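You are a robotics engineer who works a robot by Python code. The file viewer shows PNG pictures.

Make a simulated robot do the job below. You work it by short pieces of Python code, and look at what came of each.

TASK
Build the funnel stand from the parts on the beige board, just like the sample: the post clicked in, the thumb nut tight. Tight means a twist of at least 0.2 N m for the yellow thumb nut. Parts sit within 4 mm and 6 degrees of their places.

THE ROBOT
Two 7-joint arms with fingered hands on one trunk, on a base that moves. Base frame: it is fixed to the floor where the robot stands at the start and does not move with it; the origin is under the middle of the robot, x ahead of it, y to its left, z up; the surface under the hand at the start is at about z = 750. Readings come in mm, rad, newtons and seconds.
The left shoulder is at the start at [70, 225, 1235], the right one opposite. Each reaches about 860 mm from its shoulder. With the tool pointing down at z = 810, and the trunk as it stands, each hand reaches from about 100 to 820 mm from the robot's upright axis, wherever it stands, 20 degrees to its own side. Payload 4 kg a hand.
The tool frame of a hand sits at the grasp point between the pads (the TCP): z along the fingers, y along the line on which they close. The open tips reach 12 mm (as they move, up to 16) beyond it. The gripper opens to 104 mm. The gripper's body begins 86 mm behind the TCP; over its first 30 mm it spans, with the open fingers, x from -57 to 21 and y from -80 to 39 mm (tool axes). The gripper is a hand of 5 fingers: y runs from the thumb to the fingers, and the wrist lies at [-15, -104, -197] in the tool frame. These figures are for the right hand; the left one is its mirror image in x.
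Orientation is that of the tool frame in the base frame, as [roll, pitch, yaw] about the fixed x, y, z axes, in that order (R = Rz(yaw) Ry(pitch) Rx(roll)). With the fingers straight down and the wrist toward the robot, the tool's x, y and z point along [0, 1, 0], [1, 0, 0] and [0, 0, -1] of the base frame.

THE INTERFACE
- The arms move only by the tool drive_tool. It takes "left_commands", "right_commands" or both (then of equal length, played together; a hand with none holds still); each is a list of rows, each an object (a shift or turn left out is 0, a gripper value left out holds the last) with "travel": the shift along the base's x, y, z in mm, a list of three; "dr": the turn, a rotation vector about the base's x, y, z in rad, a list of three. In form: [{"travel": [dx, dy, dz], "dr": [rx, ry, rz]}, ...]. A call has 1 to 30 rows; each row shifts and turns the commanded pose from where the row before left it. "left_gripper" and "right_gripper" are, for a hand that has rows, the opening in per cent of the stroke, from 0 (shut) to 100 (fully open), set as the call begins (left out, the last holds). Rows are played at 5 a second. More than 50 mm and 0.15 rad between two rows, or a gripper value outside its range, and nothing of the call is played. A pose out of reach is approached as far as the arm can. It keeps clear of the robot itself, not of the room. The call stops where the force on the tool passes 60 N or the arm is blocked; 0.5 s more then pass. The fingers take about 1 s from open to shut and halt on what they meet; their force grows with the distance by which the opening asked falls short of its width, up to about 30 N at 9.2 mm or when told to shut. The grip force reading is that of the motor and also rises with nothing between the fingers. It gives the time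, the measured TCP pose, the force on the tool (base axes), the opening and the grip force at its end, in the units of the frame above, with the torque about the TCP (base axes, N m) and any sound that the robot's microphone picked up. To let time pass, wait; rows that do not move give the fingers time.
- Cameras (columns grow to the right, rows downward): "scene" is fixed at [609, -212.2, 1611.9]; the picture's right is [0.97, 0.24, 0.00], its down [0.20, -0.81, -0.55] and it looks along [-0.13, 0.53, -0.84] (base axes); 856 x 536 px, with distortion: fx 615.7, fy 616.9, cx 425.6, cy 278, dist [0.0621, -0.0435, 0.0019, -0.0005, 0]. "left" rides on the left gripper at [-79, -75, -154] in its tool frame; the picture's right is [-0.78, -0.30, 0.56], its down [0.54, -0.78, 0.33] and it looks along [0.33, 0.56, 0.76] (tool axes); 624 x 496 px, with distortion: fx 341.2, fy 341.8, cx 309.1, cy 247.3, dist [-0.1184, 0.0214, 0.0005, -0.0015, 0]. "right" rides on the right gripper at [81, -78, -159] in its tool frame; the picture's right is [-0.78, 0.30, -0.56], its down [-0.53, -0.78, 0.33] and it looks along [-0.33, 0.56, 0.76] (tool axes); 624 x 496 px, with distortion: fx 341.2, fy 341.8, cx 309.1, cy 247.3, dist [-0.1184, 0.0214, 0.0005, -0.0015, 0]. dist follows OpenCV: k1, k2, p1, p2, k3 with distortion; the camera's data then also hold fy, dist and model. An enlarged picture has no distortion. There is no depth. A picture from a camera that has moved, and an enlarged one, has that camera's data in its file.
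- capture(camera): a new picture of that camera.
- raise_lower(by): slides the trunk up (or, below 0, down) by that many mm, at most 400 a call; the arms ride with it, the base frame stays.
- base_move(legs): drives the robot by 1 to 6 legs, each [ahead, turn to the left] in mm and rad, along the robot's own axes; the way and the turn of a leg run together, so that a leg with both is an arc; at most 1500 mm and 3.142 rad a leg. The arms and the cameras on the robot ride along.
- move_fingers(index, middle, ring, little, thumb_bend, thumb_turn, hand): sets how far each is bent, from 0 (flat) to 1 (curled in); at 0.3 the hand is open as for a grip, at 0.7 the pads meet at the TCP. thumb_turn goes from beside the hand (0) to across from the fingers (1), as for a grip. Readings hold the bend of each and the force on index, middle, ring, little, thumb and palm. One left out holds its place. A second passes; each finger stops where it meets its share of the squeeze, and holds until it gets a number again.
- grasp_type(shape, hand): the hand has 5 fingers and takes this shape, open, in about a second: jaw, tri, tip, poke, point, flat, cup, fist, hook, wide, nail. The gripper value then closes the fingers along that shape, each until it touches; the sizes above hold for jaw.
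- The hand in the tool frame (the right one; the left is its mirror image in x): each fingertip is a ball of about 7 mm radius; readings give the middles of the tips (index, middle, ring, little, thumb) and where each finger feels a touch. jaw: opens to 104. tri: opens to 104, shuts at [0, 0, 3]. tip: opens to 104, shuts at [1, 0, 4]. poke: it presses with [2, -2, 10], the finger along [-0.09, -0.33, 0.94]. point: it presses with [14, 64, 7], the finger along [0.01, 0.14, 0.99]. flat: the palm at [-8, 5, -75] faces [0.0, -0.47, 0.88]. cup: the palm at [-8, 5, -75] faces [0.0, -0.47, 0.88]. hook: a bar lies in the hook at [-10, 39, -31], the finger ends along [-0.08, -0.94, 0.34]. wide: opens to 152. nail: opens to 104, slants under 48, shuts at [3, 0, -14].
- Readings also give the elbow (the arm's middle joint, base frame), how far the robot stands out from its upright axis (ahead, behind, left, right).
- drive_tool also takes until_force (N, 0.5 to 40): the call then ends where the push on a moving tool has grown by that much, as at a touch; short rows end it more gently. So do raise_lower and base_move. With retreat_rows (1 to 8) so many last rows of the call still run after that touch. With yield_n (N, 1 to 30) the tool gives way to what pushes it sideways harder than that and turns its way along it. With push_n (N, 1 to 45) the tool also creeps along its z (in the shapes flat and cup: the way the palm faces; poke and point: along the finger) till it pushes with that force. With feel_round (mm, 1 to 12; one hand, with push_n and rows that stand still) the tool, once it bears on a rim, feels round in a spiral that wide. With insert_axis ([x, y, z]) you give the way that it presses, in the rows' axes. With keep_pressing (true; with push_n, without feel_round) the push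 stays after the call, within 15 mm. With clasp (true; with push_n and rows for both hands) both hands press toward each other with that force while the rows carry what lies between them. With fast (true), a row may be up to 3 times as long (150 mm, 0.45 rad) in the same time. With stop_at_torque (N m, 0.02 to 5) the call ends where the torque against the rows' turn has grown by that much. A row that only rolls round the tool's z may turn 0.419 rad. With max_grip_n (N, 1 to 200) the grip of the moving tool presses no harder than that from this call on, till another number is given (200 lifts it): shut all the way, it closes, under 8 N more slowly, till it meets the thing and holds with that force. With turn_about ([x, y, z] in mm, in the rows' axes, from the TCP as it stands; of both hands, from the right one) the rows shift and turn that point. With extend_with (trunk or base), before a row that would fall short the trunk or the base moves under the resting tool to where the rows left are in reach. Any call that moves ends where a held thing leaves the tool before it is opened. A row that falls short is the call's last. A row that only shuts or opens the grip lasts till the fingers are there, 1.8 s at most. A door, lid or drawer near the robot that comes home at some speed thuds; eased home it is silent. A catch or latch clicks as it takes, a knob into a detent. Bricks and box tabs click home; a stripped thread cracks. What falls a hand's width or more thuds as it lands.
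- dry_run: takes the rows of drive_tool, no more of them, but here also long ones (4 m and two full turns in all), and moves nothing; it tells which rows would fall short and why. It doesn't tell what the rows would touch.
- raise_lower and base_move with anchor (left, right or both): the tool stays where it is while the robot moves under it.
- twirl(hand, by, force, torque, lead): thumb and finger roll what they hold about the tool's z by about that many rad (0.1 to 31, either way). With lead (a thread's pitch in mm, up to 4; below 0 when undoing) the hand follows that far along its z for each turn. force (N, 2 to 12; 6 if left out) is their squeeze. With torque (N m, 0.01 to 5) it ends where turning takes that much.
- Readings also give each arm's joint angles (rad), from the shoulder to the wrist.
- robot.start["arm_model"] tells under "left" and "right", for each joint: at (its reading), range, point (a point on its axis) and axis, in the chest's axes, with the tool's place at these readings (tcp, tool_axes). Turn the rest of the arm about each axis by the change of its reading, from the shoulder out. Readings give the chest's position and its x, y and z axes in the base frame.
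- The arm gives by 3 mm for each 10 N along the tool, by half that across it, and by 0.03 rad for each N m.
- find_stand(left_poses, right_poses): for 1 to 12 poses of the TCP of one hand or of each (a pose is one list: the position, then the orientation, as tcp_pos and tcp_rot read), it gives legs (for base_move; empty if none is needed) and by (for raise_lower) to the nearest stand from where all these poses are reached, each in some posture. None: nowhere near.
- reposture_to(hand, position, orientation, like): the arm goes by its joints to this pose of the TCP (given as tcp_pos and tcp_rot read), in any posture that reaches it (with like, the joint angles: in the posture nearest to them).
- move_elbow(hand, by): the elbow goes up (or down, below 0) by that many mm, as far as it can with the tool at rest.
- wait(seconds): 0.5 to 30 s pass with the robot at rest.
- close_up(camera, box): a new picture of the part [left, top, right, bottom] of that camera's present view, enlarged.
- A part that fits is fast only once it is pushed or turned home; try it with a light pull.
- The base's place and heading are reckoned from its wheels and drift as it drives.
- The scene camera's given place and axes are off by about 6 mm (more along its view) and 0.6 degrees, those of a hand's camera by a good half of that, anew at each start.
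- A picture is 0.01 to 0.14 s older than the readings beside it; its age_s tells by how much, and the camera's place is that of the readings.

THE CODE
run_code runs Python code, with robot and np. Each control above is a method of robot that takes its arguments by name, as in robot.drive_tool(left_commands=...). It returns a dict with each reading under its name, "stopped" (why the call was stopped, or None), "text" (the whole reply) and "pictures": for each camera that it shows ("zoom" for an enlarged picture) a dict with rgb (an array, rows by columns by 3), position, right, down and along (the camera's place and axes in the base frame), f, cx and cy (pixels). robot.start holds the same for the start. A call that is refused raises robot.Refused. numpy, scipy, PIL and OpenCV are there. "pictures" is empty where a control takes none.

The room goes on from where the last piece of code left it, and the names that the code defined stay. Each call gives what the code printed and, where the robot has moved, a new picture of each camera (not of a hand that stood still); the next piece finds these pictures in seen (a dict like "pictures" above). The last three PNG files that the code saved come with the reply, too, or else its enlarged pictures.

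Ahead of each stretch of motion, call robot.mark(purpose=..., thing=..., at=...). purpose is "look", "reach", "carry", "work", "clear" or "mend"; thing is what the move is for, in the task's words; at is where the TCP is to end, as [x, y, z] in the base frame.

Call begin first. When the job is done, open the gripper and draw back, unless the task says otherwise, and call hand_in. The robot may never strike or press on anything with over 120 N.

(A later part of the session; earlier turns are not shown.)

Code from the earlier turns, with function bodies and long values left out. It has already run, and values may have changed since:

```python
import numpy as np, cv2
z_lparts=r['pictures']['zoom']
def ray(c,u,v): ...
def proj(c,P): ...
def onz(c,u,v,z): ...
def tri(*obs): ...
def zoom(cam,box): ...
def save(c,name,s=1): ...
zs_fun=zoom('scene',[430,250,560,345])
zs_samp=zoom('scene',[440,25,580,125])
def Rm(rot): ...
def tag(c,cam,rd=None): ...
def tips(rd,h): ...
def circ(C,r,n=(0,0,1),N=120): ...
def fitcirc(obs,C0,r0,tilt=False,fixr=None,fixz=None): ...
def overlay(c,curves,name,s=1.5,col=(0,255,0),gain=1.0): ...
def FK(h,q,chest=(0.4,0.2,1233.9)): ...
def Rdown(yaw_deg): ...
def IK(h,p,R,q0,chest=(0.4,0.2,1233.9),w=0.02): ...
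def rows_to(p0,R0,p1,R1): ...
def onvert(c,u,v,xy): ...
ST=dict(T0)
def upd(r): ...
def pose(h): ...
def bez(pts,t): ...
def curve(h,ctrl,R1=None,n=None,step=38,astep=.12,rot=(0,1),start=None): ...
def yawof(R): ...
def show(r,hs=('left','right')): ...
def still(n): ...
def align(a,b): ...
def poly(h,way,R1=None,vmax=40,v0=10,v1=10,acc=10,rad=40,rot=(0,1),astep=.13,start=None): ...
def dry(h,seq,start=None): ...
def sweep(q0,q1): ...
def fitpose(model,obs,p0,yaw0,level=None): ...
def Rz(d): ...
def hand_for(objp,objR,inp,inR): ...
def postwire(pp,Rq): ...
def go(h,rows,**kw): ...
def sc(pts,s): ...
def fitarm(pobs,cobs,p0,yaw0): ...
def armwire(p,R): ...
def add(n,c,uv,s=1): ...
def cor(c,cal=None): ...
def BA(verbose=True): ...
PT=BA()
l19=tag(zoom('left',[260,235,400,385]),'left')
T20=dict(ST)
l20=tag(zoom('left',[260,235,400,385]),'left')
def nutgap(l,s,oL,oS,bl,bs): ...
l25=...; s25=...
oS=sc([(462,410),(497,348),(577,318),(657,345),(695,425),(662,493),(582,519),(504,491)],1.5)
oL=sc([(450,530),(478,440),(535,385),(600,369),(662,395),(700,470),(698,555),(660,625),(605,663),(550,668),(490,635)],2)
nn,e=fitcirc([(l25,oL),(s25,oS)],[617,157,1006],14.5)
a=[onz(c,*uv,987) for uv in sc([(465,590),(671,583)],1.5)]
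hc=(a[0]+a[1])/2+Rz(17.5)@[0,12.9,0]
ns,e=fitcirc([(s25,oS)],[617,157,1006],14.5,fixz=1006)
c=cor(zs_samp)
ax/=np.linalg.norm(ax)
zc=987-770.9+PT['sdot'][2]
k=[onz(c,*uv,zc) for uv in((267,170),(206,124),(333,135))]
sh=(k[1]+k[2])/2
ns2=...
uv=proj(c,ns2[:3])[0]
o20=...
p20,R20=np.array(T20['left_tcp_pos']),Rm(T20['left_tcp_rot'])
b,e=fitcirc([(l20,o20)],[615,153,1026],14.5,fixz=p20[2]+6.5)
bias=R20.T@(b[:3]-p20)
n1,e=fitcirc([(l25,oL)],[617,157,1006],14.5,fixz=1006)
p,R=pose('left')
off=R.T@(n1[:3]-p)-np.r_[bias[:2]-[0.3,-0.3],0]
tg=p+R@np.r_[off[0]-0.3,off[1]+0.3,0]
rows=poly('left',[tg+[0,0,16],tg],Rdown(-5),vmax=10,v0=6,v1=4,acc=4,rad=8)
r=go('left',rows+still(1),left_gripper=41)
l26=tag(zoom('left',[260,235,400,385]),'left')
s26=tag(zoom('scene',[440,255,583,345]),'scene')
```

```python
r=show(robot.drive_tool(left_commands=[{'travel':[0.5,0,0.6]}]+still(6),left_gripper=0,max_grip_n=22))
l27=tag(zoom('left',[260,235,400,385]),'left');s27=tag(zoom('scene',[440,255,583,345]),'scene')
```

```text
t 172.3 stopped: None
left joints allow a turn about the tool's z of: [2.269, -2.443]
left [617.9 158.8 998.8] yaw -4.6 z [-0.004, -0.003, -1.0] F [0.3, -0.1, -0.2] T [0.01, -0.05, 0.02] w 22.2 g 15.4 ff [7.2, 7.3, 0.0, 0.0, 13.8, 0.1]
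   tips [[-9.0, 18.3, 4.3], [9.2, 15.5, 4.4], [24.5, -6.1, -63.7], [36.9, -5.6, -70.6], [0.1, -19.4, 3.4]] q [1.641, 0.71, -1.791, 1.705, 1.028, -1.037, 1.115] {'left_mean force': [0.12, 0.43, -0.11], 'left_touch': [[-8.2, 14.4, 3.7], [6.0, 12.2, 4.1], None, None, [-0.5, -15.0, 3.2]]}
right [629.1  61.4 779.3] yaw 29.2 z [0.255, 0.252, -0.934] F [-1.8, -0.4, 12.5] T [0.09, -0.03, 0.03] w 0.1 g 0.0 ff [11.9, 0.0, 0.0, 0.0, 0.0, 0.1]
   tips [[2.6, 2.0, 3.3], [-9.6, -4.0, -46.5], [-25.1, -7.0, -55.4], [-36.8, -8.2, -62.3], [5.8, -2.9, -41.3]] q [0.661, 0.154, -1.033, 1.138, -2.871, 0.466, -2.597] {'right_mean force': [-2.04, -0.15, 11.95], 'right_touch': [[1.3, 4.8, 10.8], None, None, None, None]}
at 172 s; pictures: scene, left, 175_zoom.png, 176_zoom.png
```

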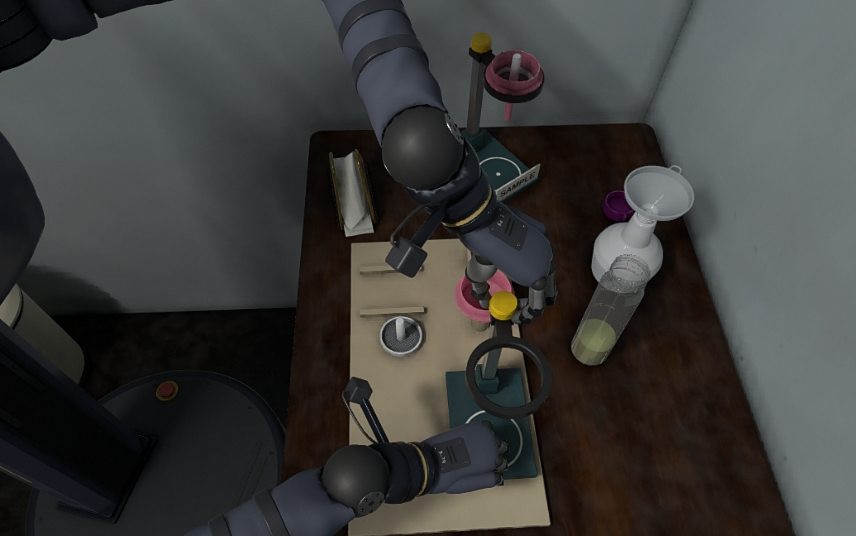

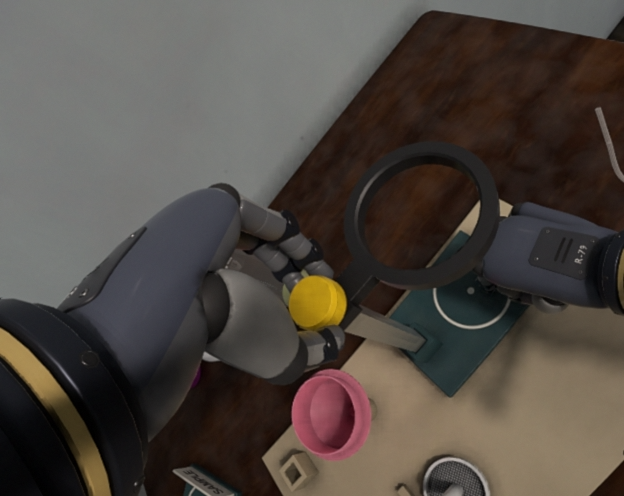

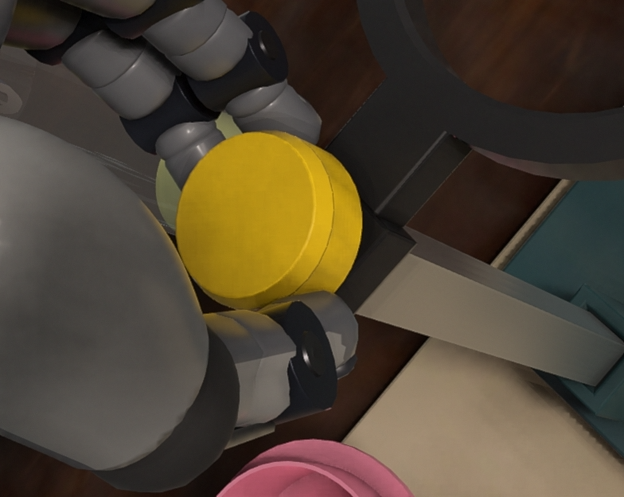

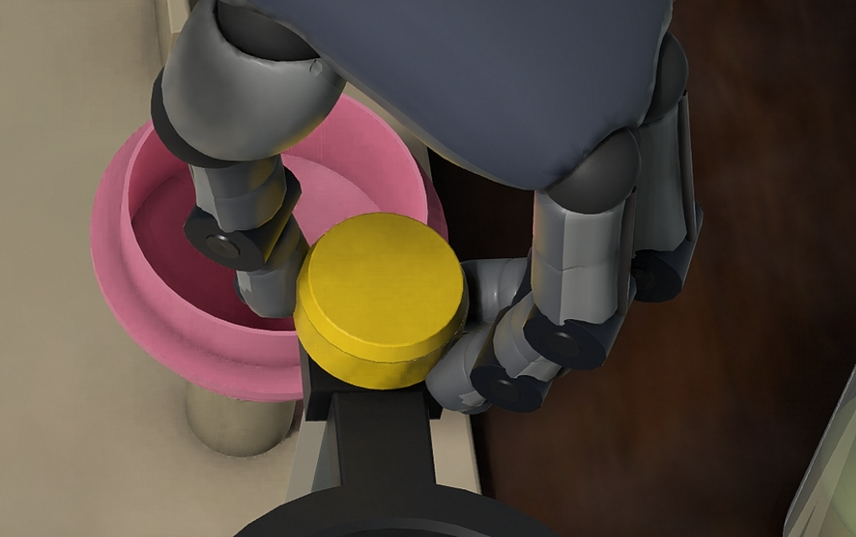

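```python
robot.mark(purpose='work',thing='thumb nut (tighten)',at=[617.9,158.8,998.8])
rows=still(3)+[{'travel':[0,0,0],'dr':[0,0,-0.045]}]*11
r=show(robot.drive_tool(left_commands=rows,left_gripper=0,max_grip_n=28,stop_at_torque=0.28))
l28=tag(zoom('left',[260,235,400,385]),'left');s28=tag(zoom('scene',[440,255,583,345]),'scene');s28b=tag(zoom('scene',[420,350,580,495]),'scene')
```

```text
t 176.3 stopped: stopped in row 12 (left hand): the torque grew by the amount asked; the commanded pose is now the measured one
left joints allow a turn about the tool's z of: [1.92, -2.793]
stopped in row 12 (left hand): the torque grew by the amount asked; the commanded pose is now the measured one
left [618.3 159.7 998.5] yaw -23.7 z [0.003, 0.003, -1.0] F [0.9, 1.2, 0.4] T [-0.01, -0.03, 0.27] w 19.2 g 28.3 ff [14.4, 13.4, 0.1, 0.0, 25.5, 0.0]
   tips [[-8.6, 19.0, 3.9], [9.1, 14.8, 3.9], [24.2, -4.9, -66.0], [36.6, -6.0, -71.0], [-2.4, -18.7, 3.4]] q [1.623, 0.764, -1.77, 1.658, 1.218, -0.852, 0.644] {'left_touch': [[-9.9, 14.5, 4.0], [5.5, 11.2, 3.6], None, None, [-2.3, -14.4, 2.4]]}
right [629.   61.2 779.3] yaw 29.2 z [0.255, 0.252, -0.934] F [-2.2, -0.9, 11.9] T [0.07, -0.07, 0.0] w 0.1 g 0.1 ff [12.4, 0.1, 0.0, 0.0, 0.0, 0.0]
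   tips [[2.6, 2.0, 3.3], [-9.6, -4.0, -46.5], [-25.1, -7.0, -55.4], [-36.8, -8.2, -62.3], [5.8, -2.9, -41.3]] q [0.661, 0.154, -1.033, 1.138, -2.871, 0.466, -2.597] {'right_touch': [[0.5, 5.2, 10.2], None, None, None, None]}
at 176 s; pictures: scene, left, 179_zoom.png, 180_zoom.png, 181_zoom.png
```

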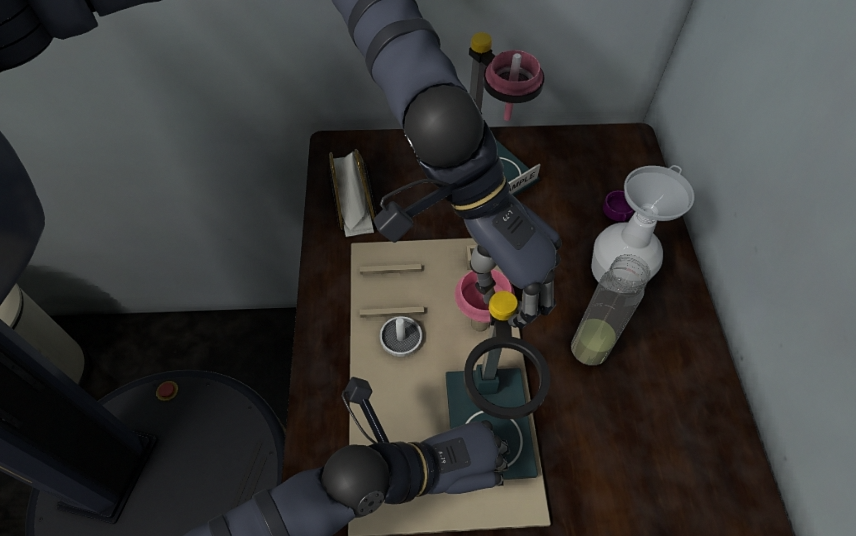

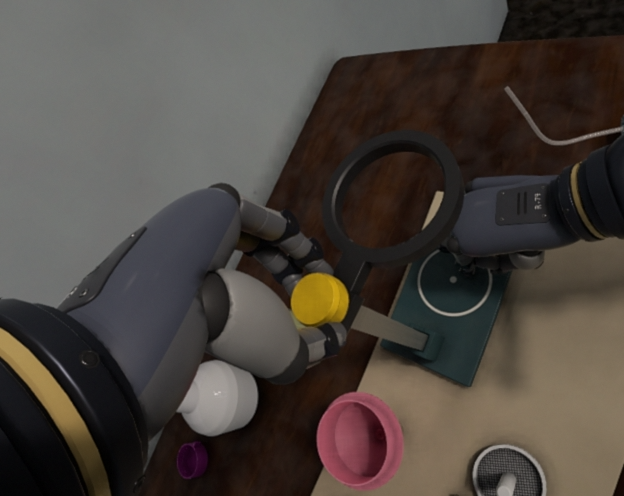

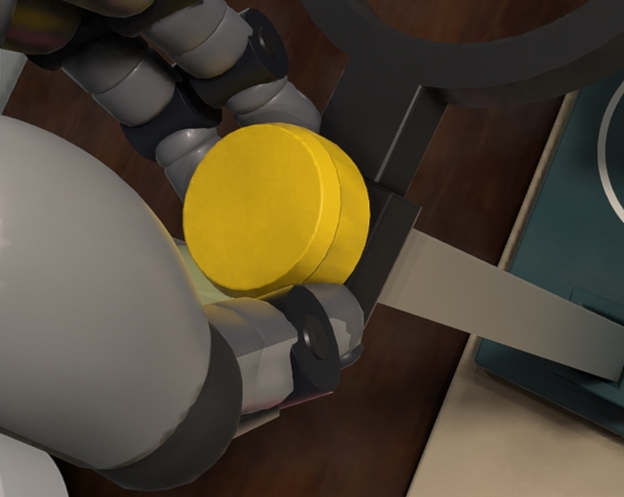

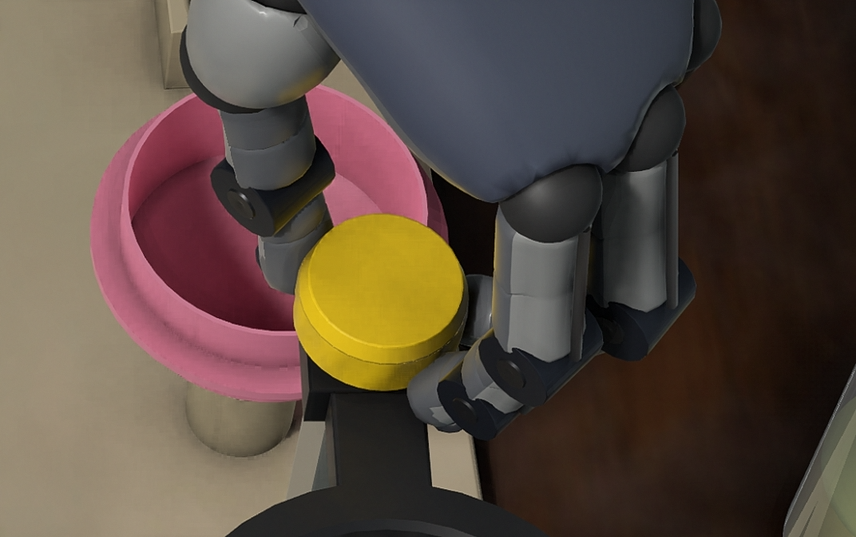

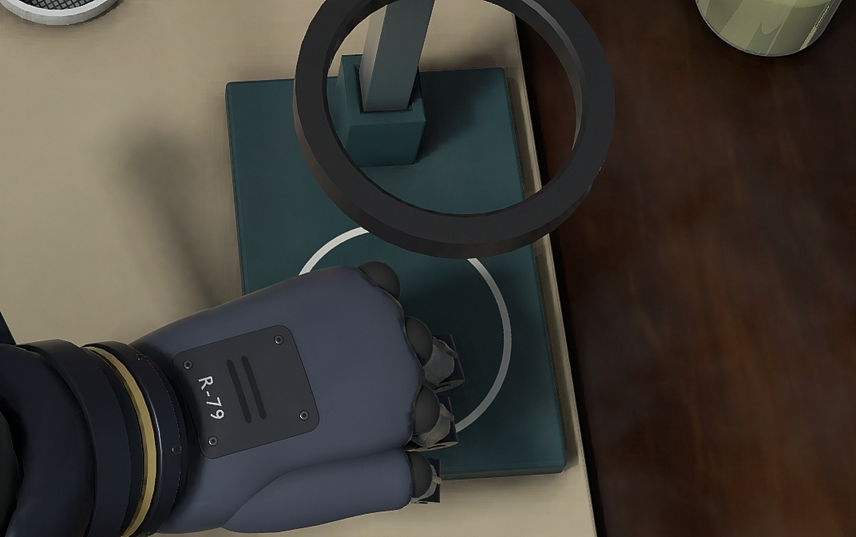

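```python
r=show(robot.drive_tool(left_commands=[{'travel':[0,0,0],'dr':[0,0,-0.025]}]*3+still(2),stop_at_torque=0.12))
s29=tag(zoom('scene',[440,255,583,345]),'scene');s29b=tag(zoom('scene',[420,350,580,495]),'scene')
```

```text
t 178.1 stopped: None
left joints allow a turn about the tool's z of: [1.92, -2.793]
left [618.9 160.2 999.1] yaw -27.4 z [0.007, 0.001, -1.0] F [0.0, 1.7, -1.6] T [0.0, -0.1, 0.37] w 19.2 g 28.5 ff [17.0, 11.0, 0.0, 0.0, 25.8, 0.0]
   tips [[-7.8, 20.0, 3.7], [9.0, 13.7, 2.3], [24.2, -4.9, -66.0], [36.6, -6.0, -71.0], [0.0, -19.6, 2.9]] q [1.618, 0.771, -1.761, 1.641, 1.278, -0.827, 0.531] {'left_mean force': [0.27, 2.37, -0.88], 'left_touch': [[-11.0, 17.2, 6.9], [5.4, 11.5, 3.1], None, None, [0.5, -14.0, 2.8]]}
right [629.2  61.3 779.3] yaw 29.2 z [0.255, 0.252, -0.934] F [-4.0, -0.6, 11.6] T [0.06, -0.04, -0.02] w 0.1 g 0.1 ff [12.5, 0.1, 0.0, 0.0, 0.1, 0.1]
   tips [[2.6, 2.0, 3.3], [-9.6, -4.0, -46.5], [-25.1, -7.0, -55.4], [-36.8, -8.2, -62.3], [5.8, -2.9, -41.3]] q [0.661, 0.154, -1.033, 1.14, -2.871, 0.468, -2.597] {'right_mean force': [-2.48, -1.2, 12.44], 'right_touch': [[1.0, 5.3, 10.1], None, None, None, None]}
at 178 s; pictures: scene, left, 184_zoom.png, 185_zoom.png
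```

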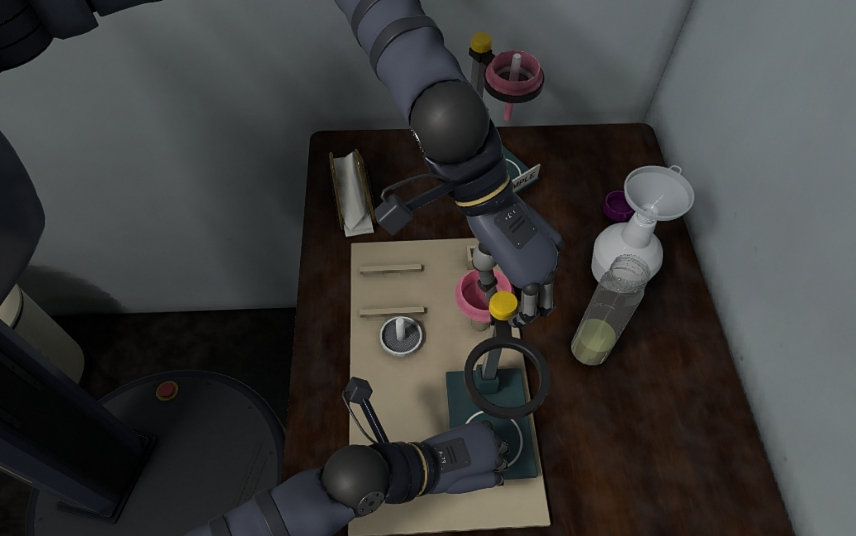

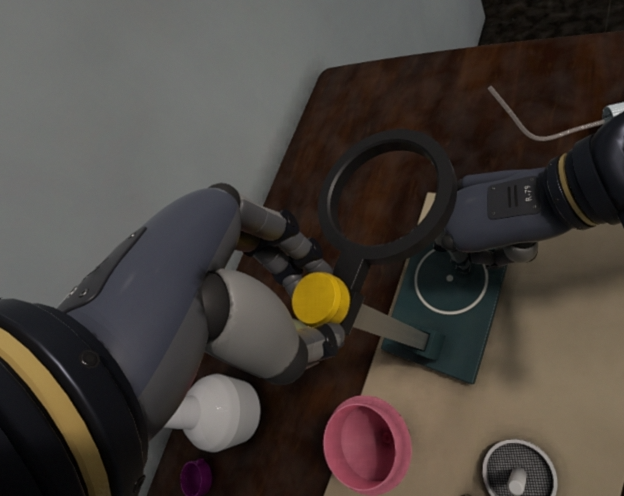

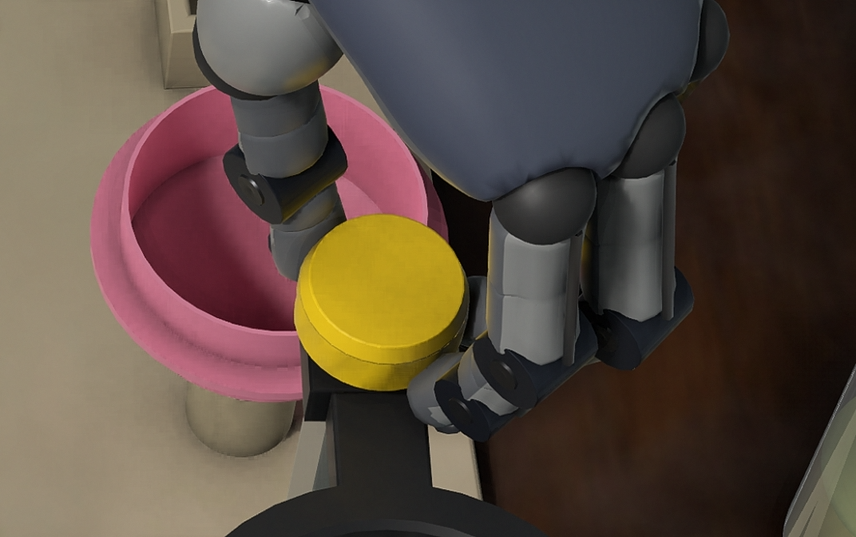

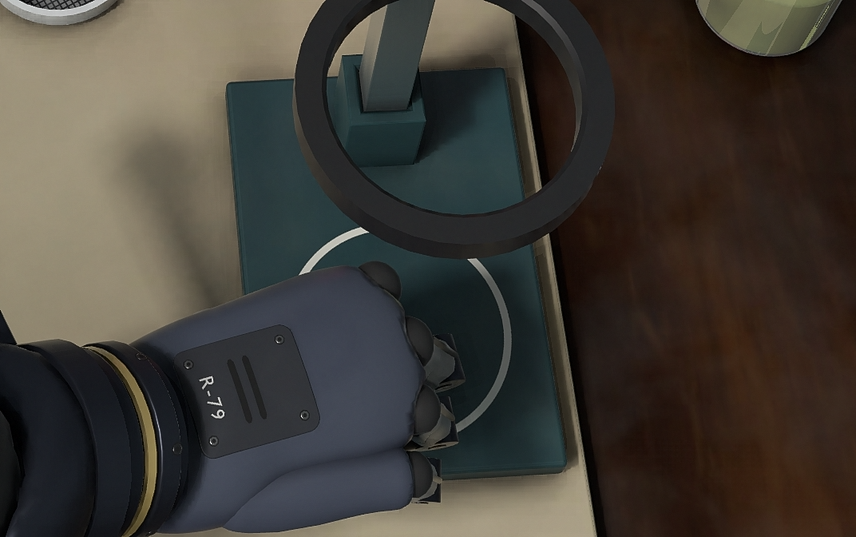

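```python
l30=tag(zoom('left',[305,385,435,496]),'left')
def pinkedge(c): 
    return None
rimS=sc([(181,300),(230,183),(310,130),(400,114),(500,131),(590,196),(641,310),(260,446),(340,489),(410,501)],1.5)
fun,e=fitcirc([(s25,rimS),(z_lparts,[(280,48),(329,85),(250,149),(204,118),(230,66)])],[590,260,862],36);print('rim',fun,e)
fl,e=fitcirc([(zs_fun,[(199,250),(539,265),(375,400),(250,353),(490,360)]),(z_lparts,[(342,95),(250,168),(202,130)])],[590,260,848],42);print('flange',fl,e)
overlay(l30,[circ(fun[:3],fun[3]),circ(fl[:3],fl[3])],'a.png',s=1.5);overlay(s25,[circ(fun[:3],fun[3]),circ(fl[:3],fl[3])],'b.png');overlay(l19,[circ(fun[:3],fun[3]),circ(fl[:3],fl[3])],'c.png')
pr,Rr=pose('right')
cr=dict(seen['right']) if 'right' in seen else dict(robot.capture(camera='right')['pictures']['right'])
for tgt in ([500,-130,930],[520,-110,930],[520,-110,980]):
    c=dict(cr);c['position']=np.array(cr['position'])+np.array(tgt)-pr;print(tgt,proj(c,[[640,83,987],[617,158,1006],[640,83,900],[640,83,771]]).round().tolist())
```

```text
rim [590.59 260.92 861.34  36.32   0.     0.  ] [ 0.  -0.5 -0.5 -0.4  0.  -0.5 -0.4 -0.4 -0.5 -0.7  0.2  1.2  1.1  0.3  1.   0.   0. ]
flange [590.15 260.44 846.82  42.55   0.     0.  ] [ 0.2  0.4  0.1  0.2 -0.3 -0.3 -0.  -0.2  0.   0. ]
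[500, -130, 930] [[265.0, 41.0], [209.0, -26.0], [225.0, 116.0], [183.0, 201.0]]
[520, -110, 930] [[265.0, 49.0], [205.0, -23.0], [223.0, 128.0], [179.0, 215.0]]
[520, -110, 980] [[240.0, 96.0], [184.0, 30.0], [204.0, 165.0], [167.0, 241.0]]
at 178 s; pictures: a.png, b.png, c.png
```

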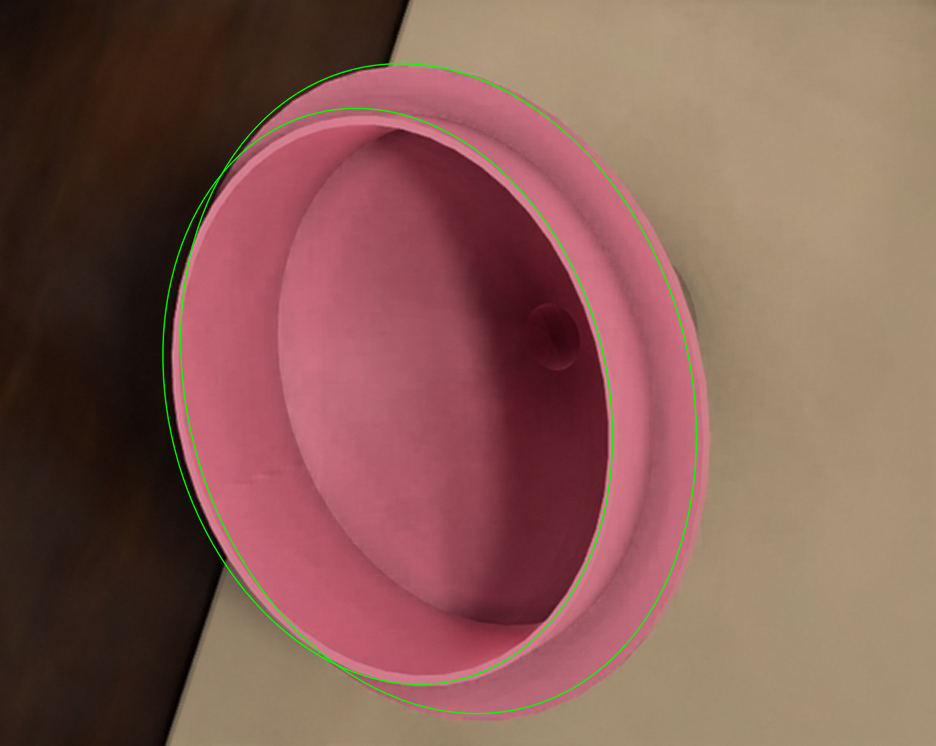

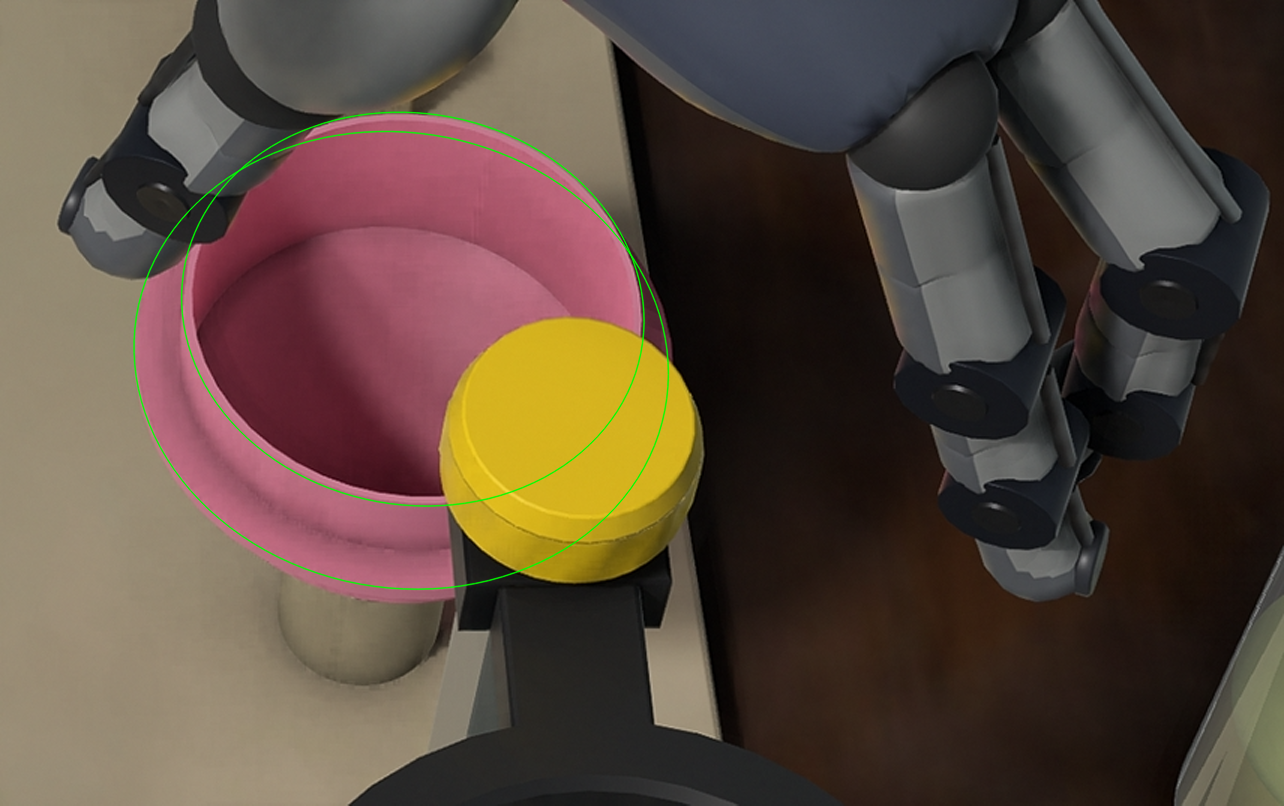

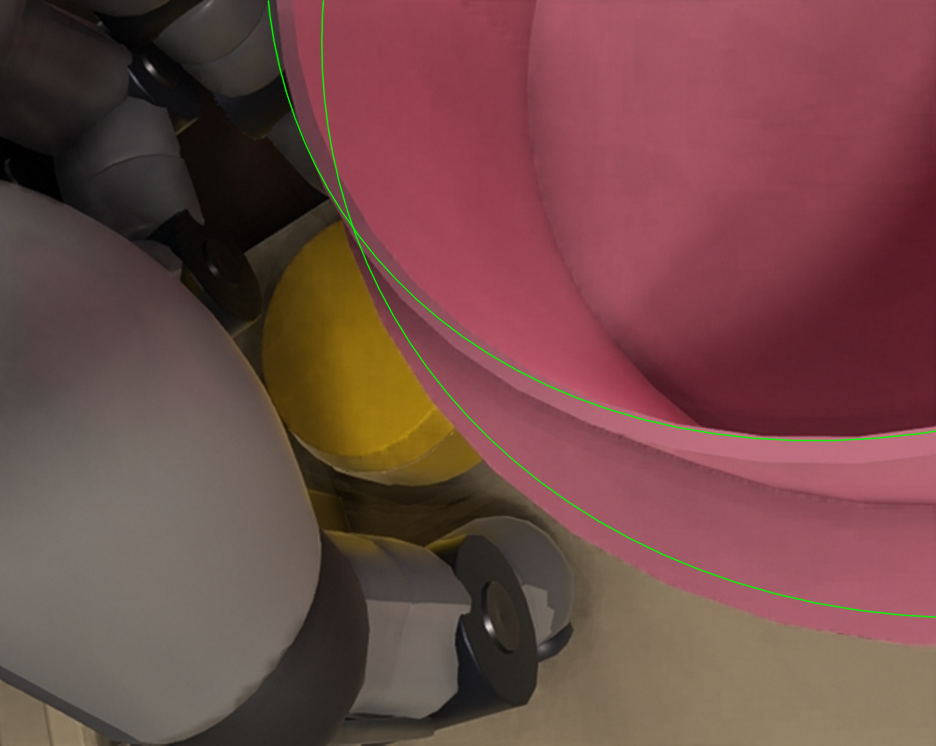

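```python
robot.mark(purpose='clear',thing='thumb nut',at=[618,162,1030])
r=show(robot.drive_tool(left_commands=still(2),left_gripper=55),['left'])
p,R=pose('left');pr,Rr=pose('right')
fc=np.array([590,260.3,859.])
Lr=poly('left',[p+[0,0,38],[fc[0],fc[1],1015],fc+[0,0,26]],Rdown(-5),vmax=32,v0=9,v1=7,acc=7,rad=[18,55],rot=(.1,.8));print(poly.P)
Rr_=curve('right',[pr+[0,0,50],[600,-40,850],[510,-120,965]],n=len(Lr))
t=robot.dry_run(left_commands=Lr,right_commands=Rr_)['text'];print(t)
if t.startswith('every row'):
    robot.mark(purpose='reach',thing='funnel',at=fc.tolist())
    r=show(robot.drive_tool(left_commands=Lr+still(1),right_commands=Rr_+still(1),left_gripper=92))
    T31=dict(ST)
    l31=tag(zoom('left',[255,235,435,405]),'left');s31=tag(zoom('scene',[420,280,590,490]),'scene');r31=tag(zoom('right',[150,0,330,140]),'right')
```

```text
t 179.9 stopped: None
left joints allow a turn about the tool's z of: [1.92, -2.793]
left [ 619.2  159.3 1000.5] yaw -28.1 z [0.003, 0.003, -1.0] F [0.5, -0.1, -0.1] T [-0.01, 0.02, 0.04] w 58.1 g 0.1 ff [0.1, 0.0, 0.0, 0.1, 0.0, 0.0]
   tips [[-8.7, 35.8, 3.5], [8.8, 36.2, 3.7], [25.4, -6.8, -54.5], [37.0, -7.7, -62.1], [0.0, -36.5, 3.4]] q [1.62, 0.77, -1.759, 1.637, 1.292, -0.826, 0.51] {'left_mean force': [-0.01, 0.63, -1.03]}
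[[ 619.2   159.3  1000.5 ]
 [ 619.2   159.3  1012.36]
 [ 618.63  161.26 1030.21]
 [ 612.4   182.81 1033.03]
 [ 604.33  210.74 1026.51]
 [ 596.64  237.33 1014.49]
 [ 591.51  255.07  990.86]
 [ 590.01  260.28  961.15]
 [ 590.    260.3   932.75]
 [ 590.    260.3   910.52]
 [ 590.    260.3   894.6 ]
 [ 590.    260.3   885.  ]]
every row is in reach
left fingertips at the last pose, as now bent (base frame): [[624.0, 248.0, 879.0], [626.0, 266.0, 879.0], [584.0, 286.0, 939.0], [584.0, 297.0, 945.0], [552.0, 263.0, 881.0]]
right fingertips at the last pose, as now bent (base frame): [[513.0, -118.0, 954.0], [500.0, -143.0, 998.0], [504.0, -160.0, 1003.0], [507.0, -173.0, 1008.0], [495.0, -129.0, 994.0]]
t 183.3 stopped: None
left joints allow a turn about the tool's z of: [0.349, -2.793]
right joints allow a turn about the tool's z of: [0.349, -0.349]
left [587.9 257.3 884.4] yaw -5.4 z [-0.003, 0.002, -1.0] F [0.0, 0.0, 0.7] T [-0.01, 0.0, 0.01] w 97.0 g 0.1 ff [0.1, 0.1, 0.0, 0.1, 0.0, 0.1]
   tips [[-8.7, 55.4, 4.5], [9.2, 55.1, 4.4], [25.4, -6.8, -54.5], [37.0, -7.7, -62.1], [1.5, -55.4, 3.0]] q [1.424, 0.942, -1.84, 1.73, 0.817, -0.794, 1.073] {}
right [ 507.6 -120.   956.9] yaw 29.1 z [0.244, 0.244, -0.938] F [0.6, -0.3, 0.4] T [0.01, -0.01, 0.01] w 0.1 g 0.1 ff [0.0, 0.0, 0.1, 0.0, 0.0, 0.1]
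   tips [[1.7, 1.5, 3.1], [-9.6, -4.0, -46.5], [-25.1, -7.0, -55.4], [-36.8, -8.2, -62.3], [5.8, -2.9, -41.3]] q [0.646, 0.941, -0.93, 2.161, -2.562, 0.815, -2.447] {}
at 183 s; pictures: scene, right, left, 191_zoom.png, 192_zoom.png, 193_zoom.png
```

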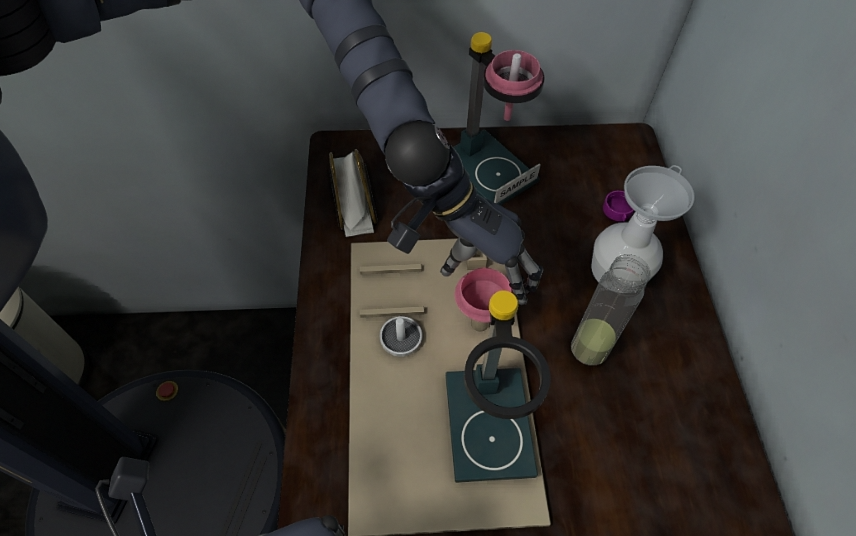

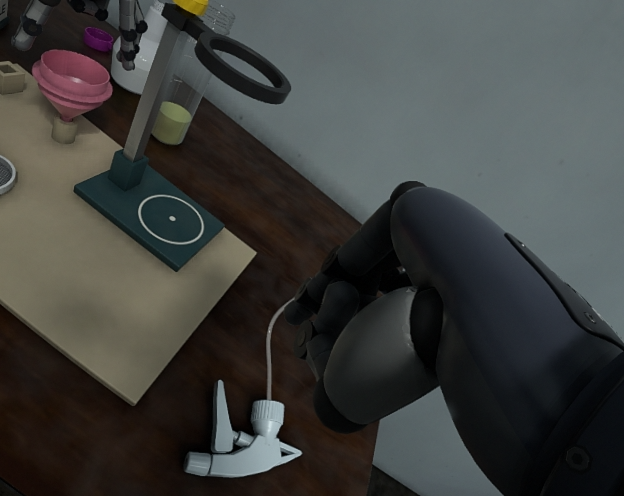

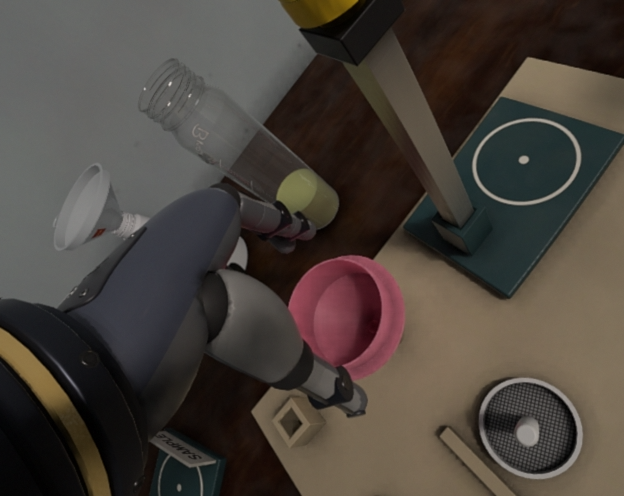

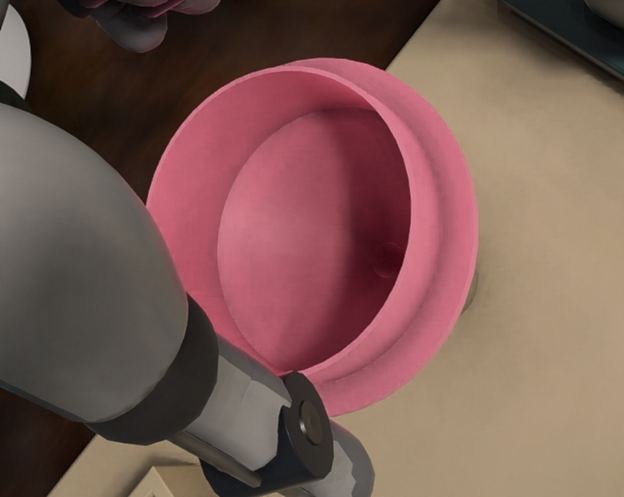

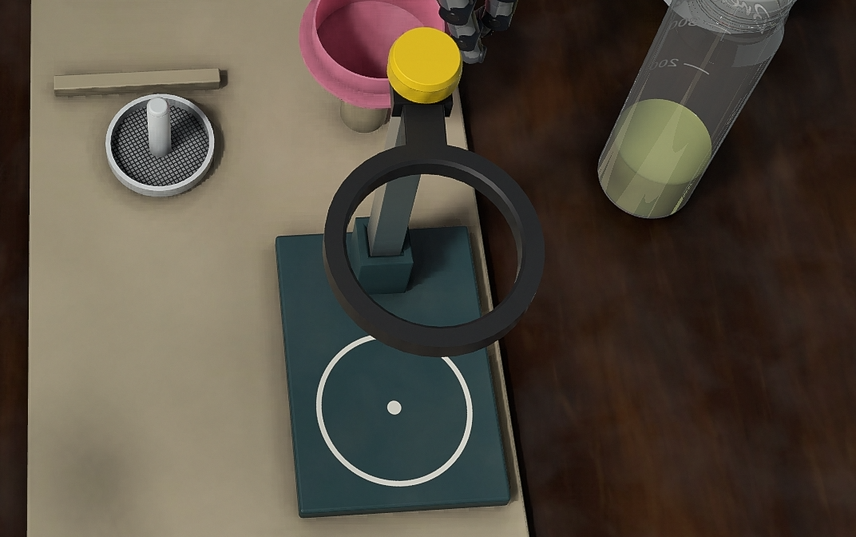

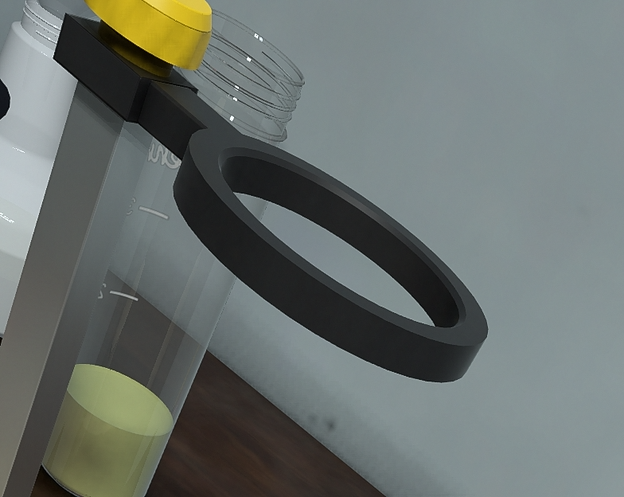

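```python
s32=tag(zoom('scene',[430,325,573,425]),'scene');s32b=tag(zoom('scene',[420,360,580,490]),'scene');r32=tag(zoom('right',[65,140,235,280]),'right')
save(np.clip(s32['rgb']*1.7,0,255).astype(np.uint8),'a.png',1.5);save(np.clip(s32b['rgb']*1.5,0,255).astype(np.uint8),'b.png',1.5);save(np.clip(r32['rgb']*1.5,0,255).astype(np.uint8),'c.png',1.5)
f2,e=fitcirc([(l31,[(146,205),(180,130),(230,86),(300,66),(360,88),(400,140),(415,215),(398,290),(355,347),(310,374)]),(s25,rimS)],[590,260,861],36);print(f2,e)
```

```text
[590.53 261.29 860.85  35.84   0.     0.  ] [ 0.  -0.4 -0.5  0.4  0.4 -0.1 -0.3 -0.1 -0.2 -0.2  0.5 -0.1 -0.1 -0.   0.5 -0.   0.2  0.2  0.1 -0.1  0.   0. ]
at 183 s; pictures: a.png, b.png, c.png
```

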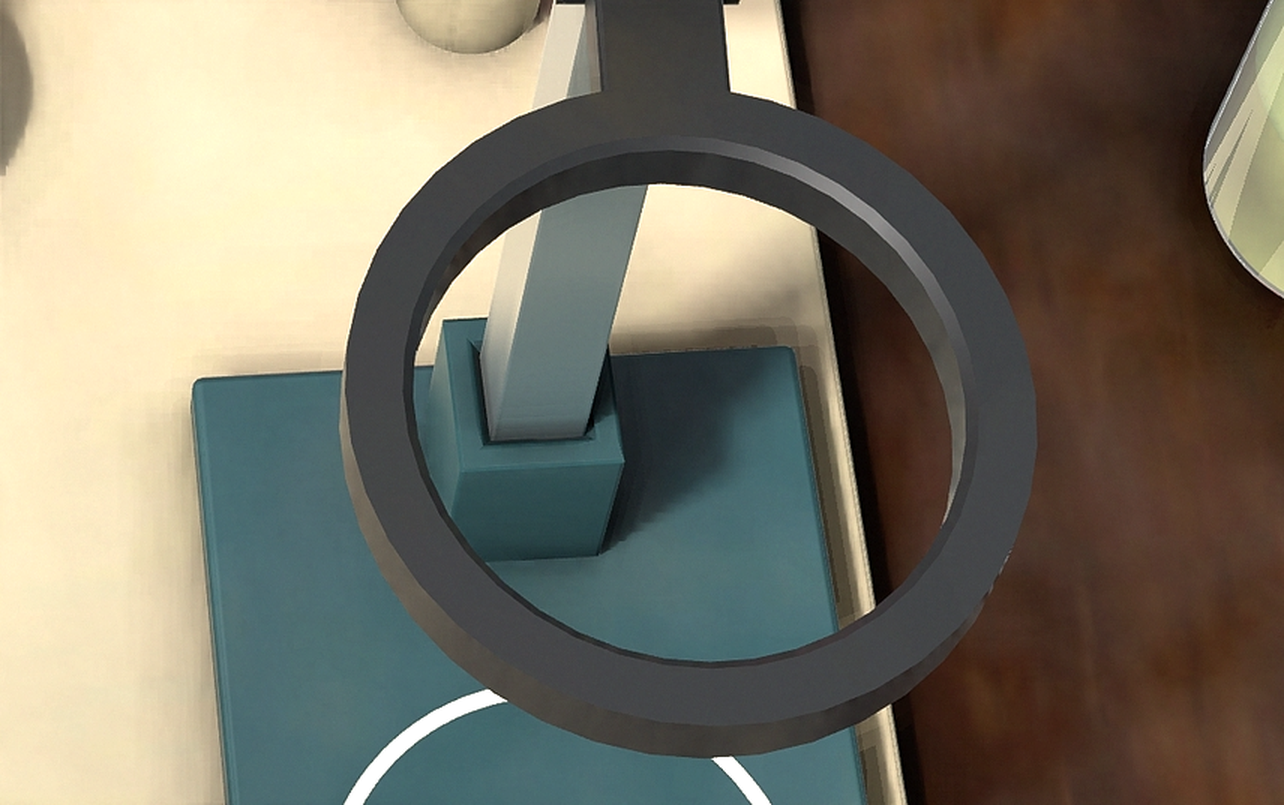

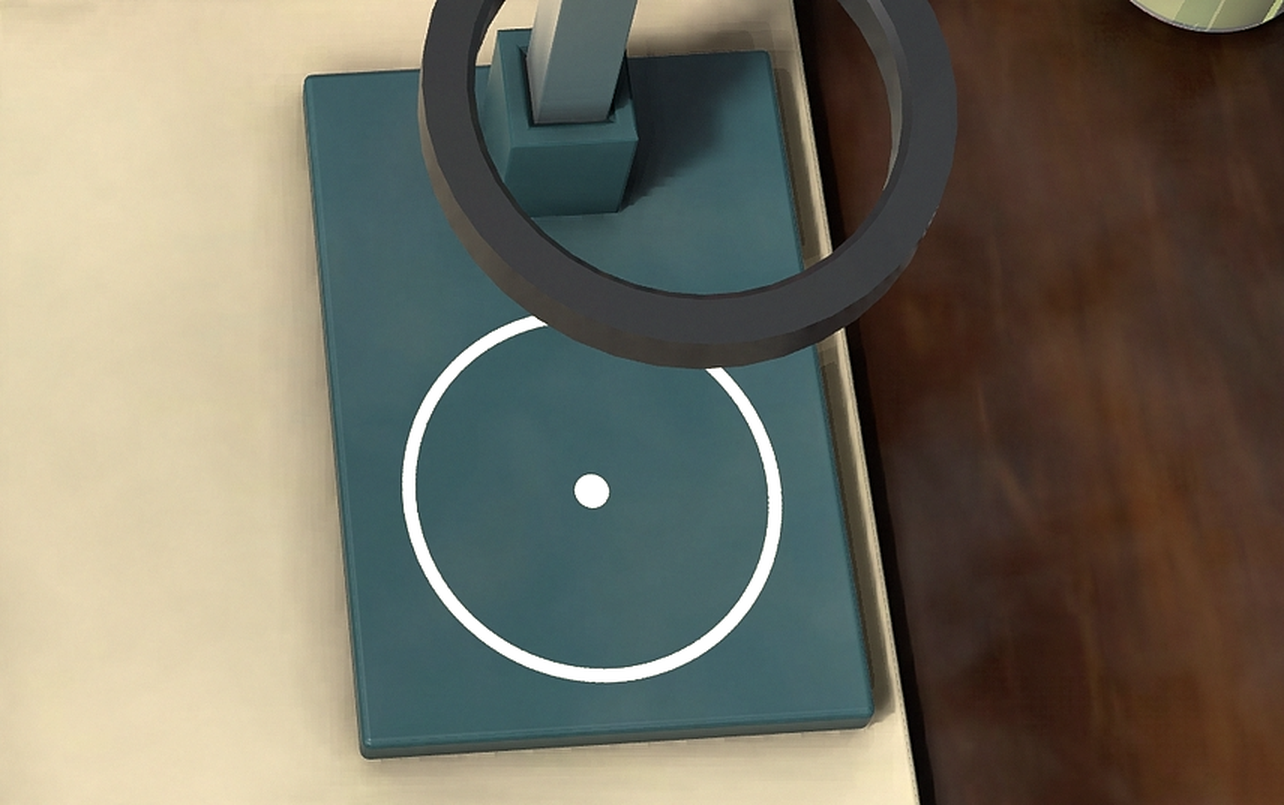

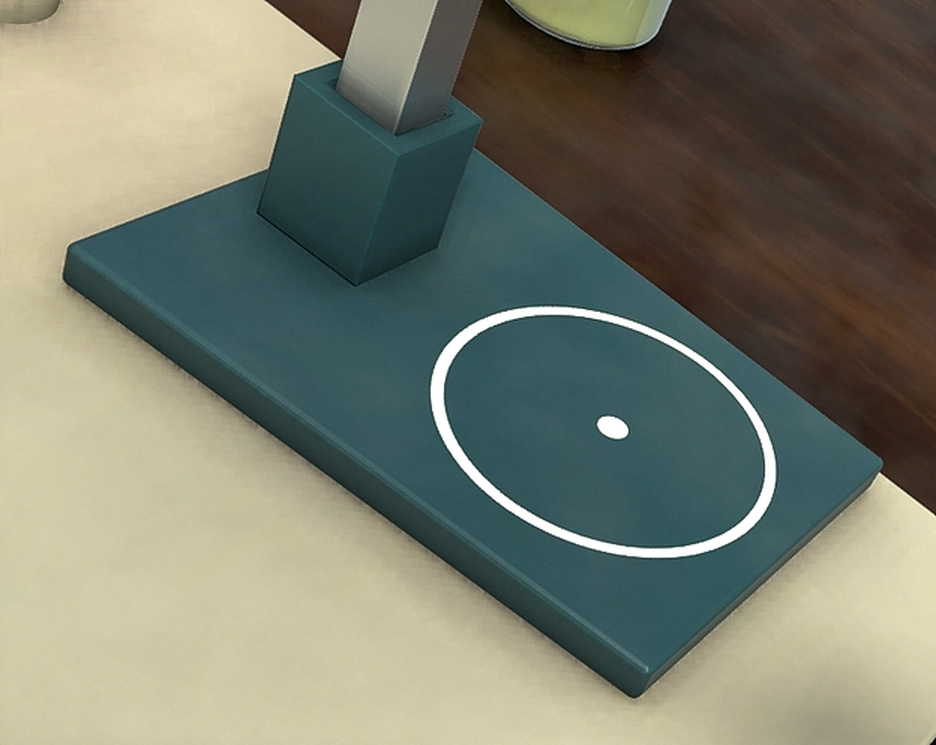

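```python
def t2(a,b): return tri((cor(s32b),*sc([a],1.5)[0]),(cor(r32),*sc([b],1.5)[0]))
dot=t2((591.5,491),(613,427.5));bTL=t2((305,75),(69,246));bBR=t2((874,712),(883,461));bBL=t2((364,745),(647,672));sBL=t2((512,146),(398,154));sBR=t2((638,139),(483,119));sTL=t2((497,30),(295,74))
print(dot,bTL,bBR,bBL,sBL,sBR,sTL,sep='\n')
byaw=np.degrees(np.arctan2(*(bTL[0]-bBL[0])[1::-1]))-90;sk=(sTL[0]+sBR[0])/2;print('base yaw',byaw,'socket',sk)
rS=sc([(601,93),(731,92),(490,133),(400,215),(347,370),(375,510),(470,645),(600,712),(710,726),(850,690),(985,575),(1037,430),(1000,275),(900,160)],1.5)
rR=[(207,129),(300,158),(380,208),(450,272),(487,325),(475,345),(440,345),(360,312),(270,245),(210,187),(191,150)]
rg,e=fitcirc([(s32,rS),(r31,rR)],[640,83,986],45.6,tilt=True);print('ring',rg,e,np.degrees(rg[4:]))
print('ring - dot in base axes',Rz(-byaw)@(rg[:3]-dot[0]))
hb=tri((cor(s25),*sc([(465,590)],1.5)[0]),(cor(r31),139,78));print('hub corner',hb,Rz(-byaw)@(hb[0]-sk))
overlay(r31,[circ(rg[:3],rg[3],[rg[4],rg[5],1]),np.array([dot[0],dot[0]+[0,0,230]]),np.array([sk,sk+[0,0,200]])],'a.png',s=2,gain=1.5)
```

```text
(array([641.26,  83.  , 771.02]), [0.7, 0.7])
(array([558.69, 164.98, 769.12]), [0.8, 0.8])
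(array([708.37,  50.44, 770.3 ]), [0.7, 0.7])
(array([604.36,  17.98, 769.61]), [0.5, 0.5])
(array([608.82, 140.6 , 812.05]), [0.5, 0.5])
(array([635.29, 148.6 , 812.79]), [0.5, 0.5])
(array([600.26, 166.71, 812.78]), [0.5, 0.5])
base yaw 17.25982710771831 socket [617.78 157.66 812.79]
ring [636.39  81.87 987.29  45.81  -0.01  -0.02] [ 0.   0.1  0.2  0.2  0.  -0.2  0.7  0.3 -0.3 -1.4 -1.3  0.2  0.7  0.8 -0.5 -0.7  0.4 -0.5  1.4 -0.1  0.2  1.2 -1.3 -0.  -0.2] [-0.33 -1.09]
ring - dot in base axes [ -4.99   0.37 216.27]
hub corner (array([608.02, 141.86, 987.28]), [0.3, 0.3]) [-14.01 -12.19 174.49]
at 183 s; pictures: a.png
```

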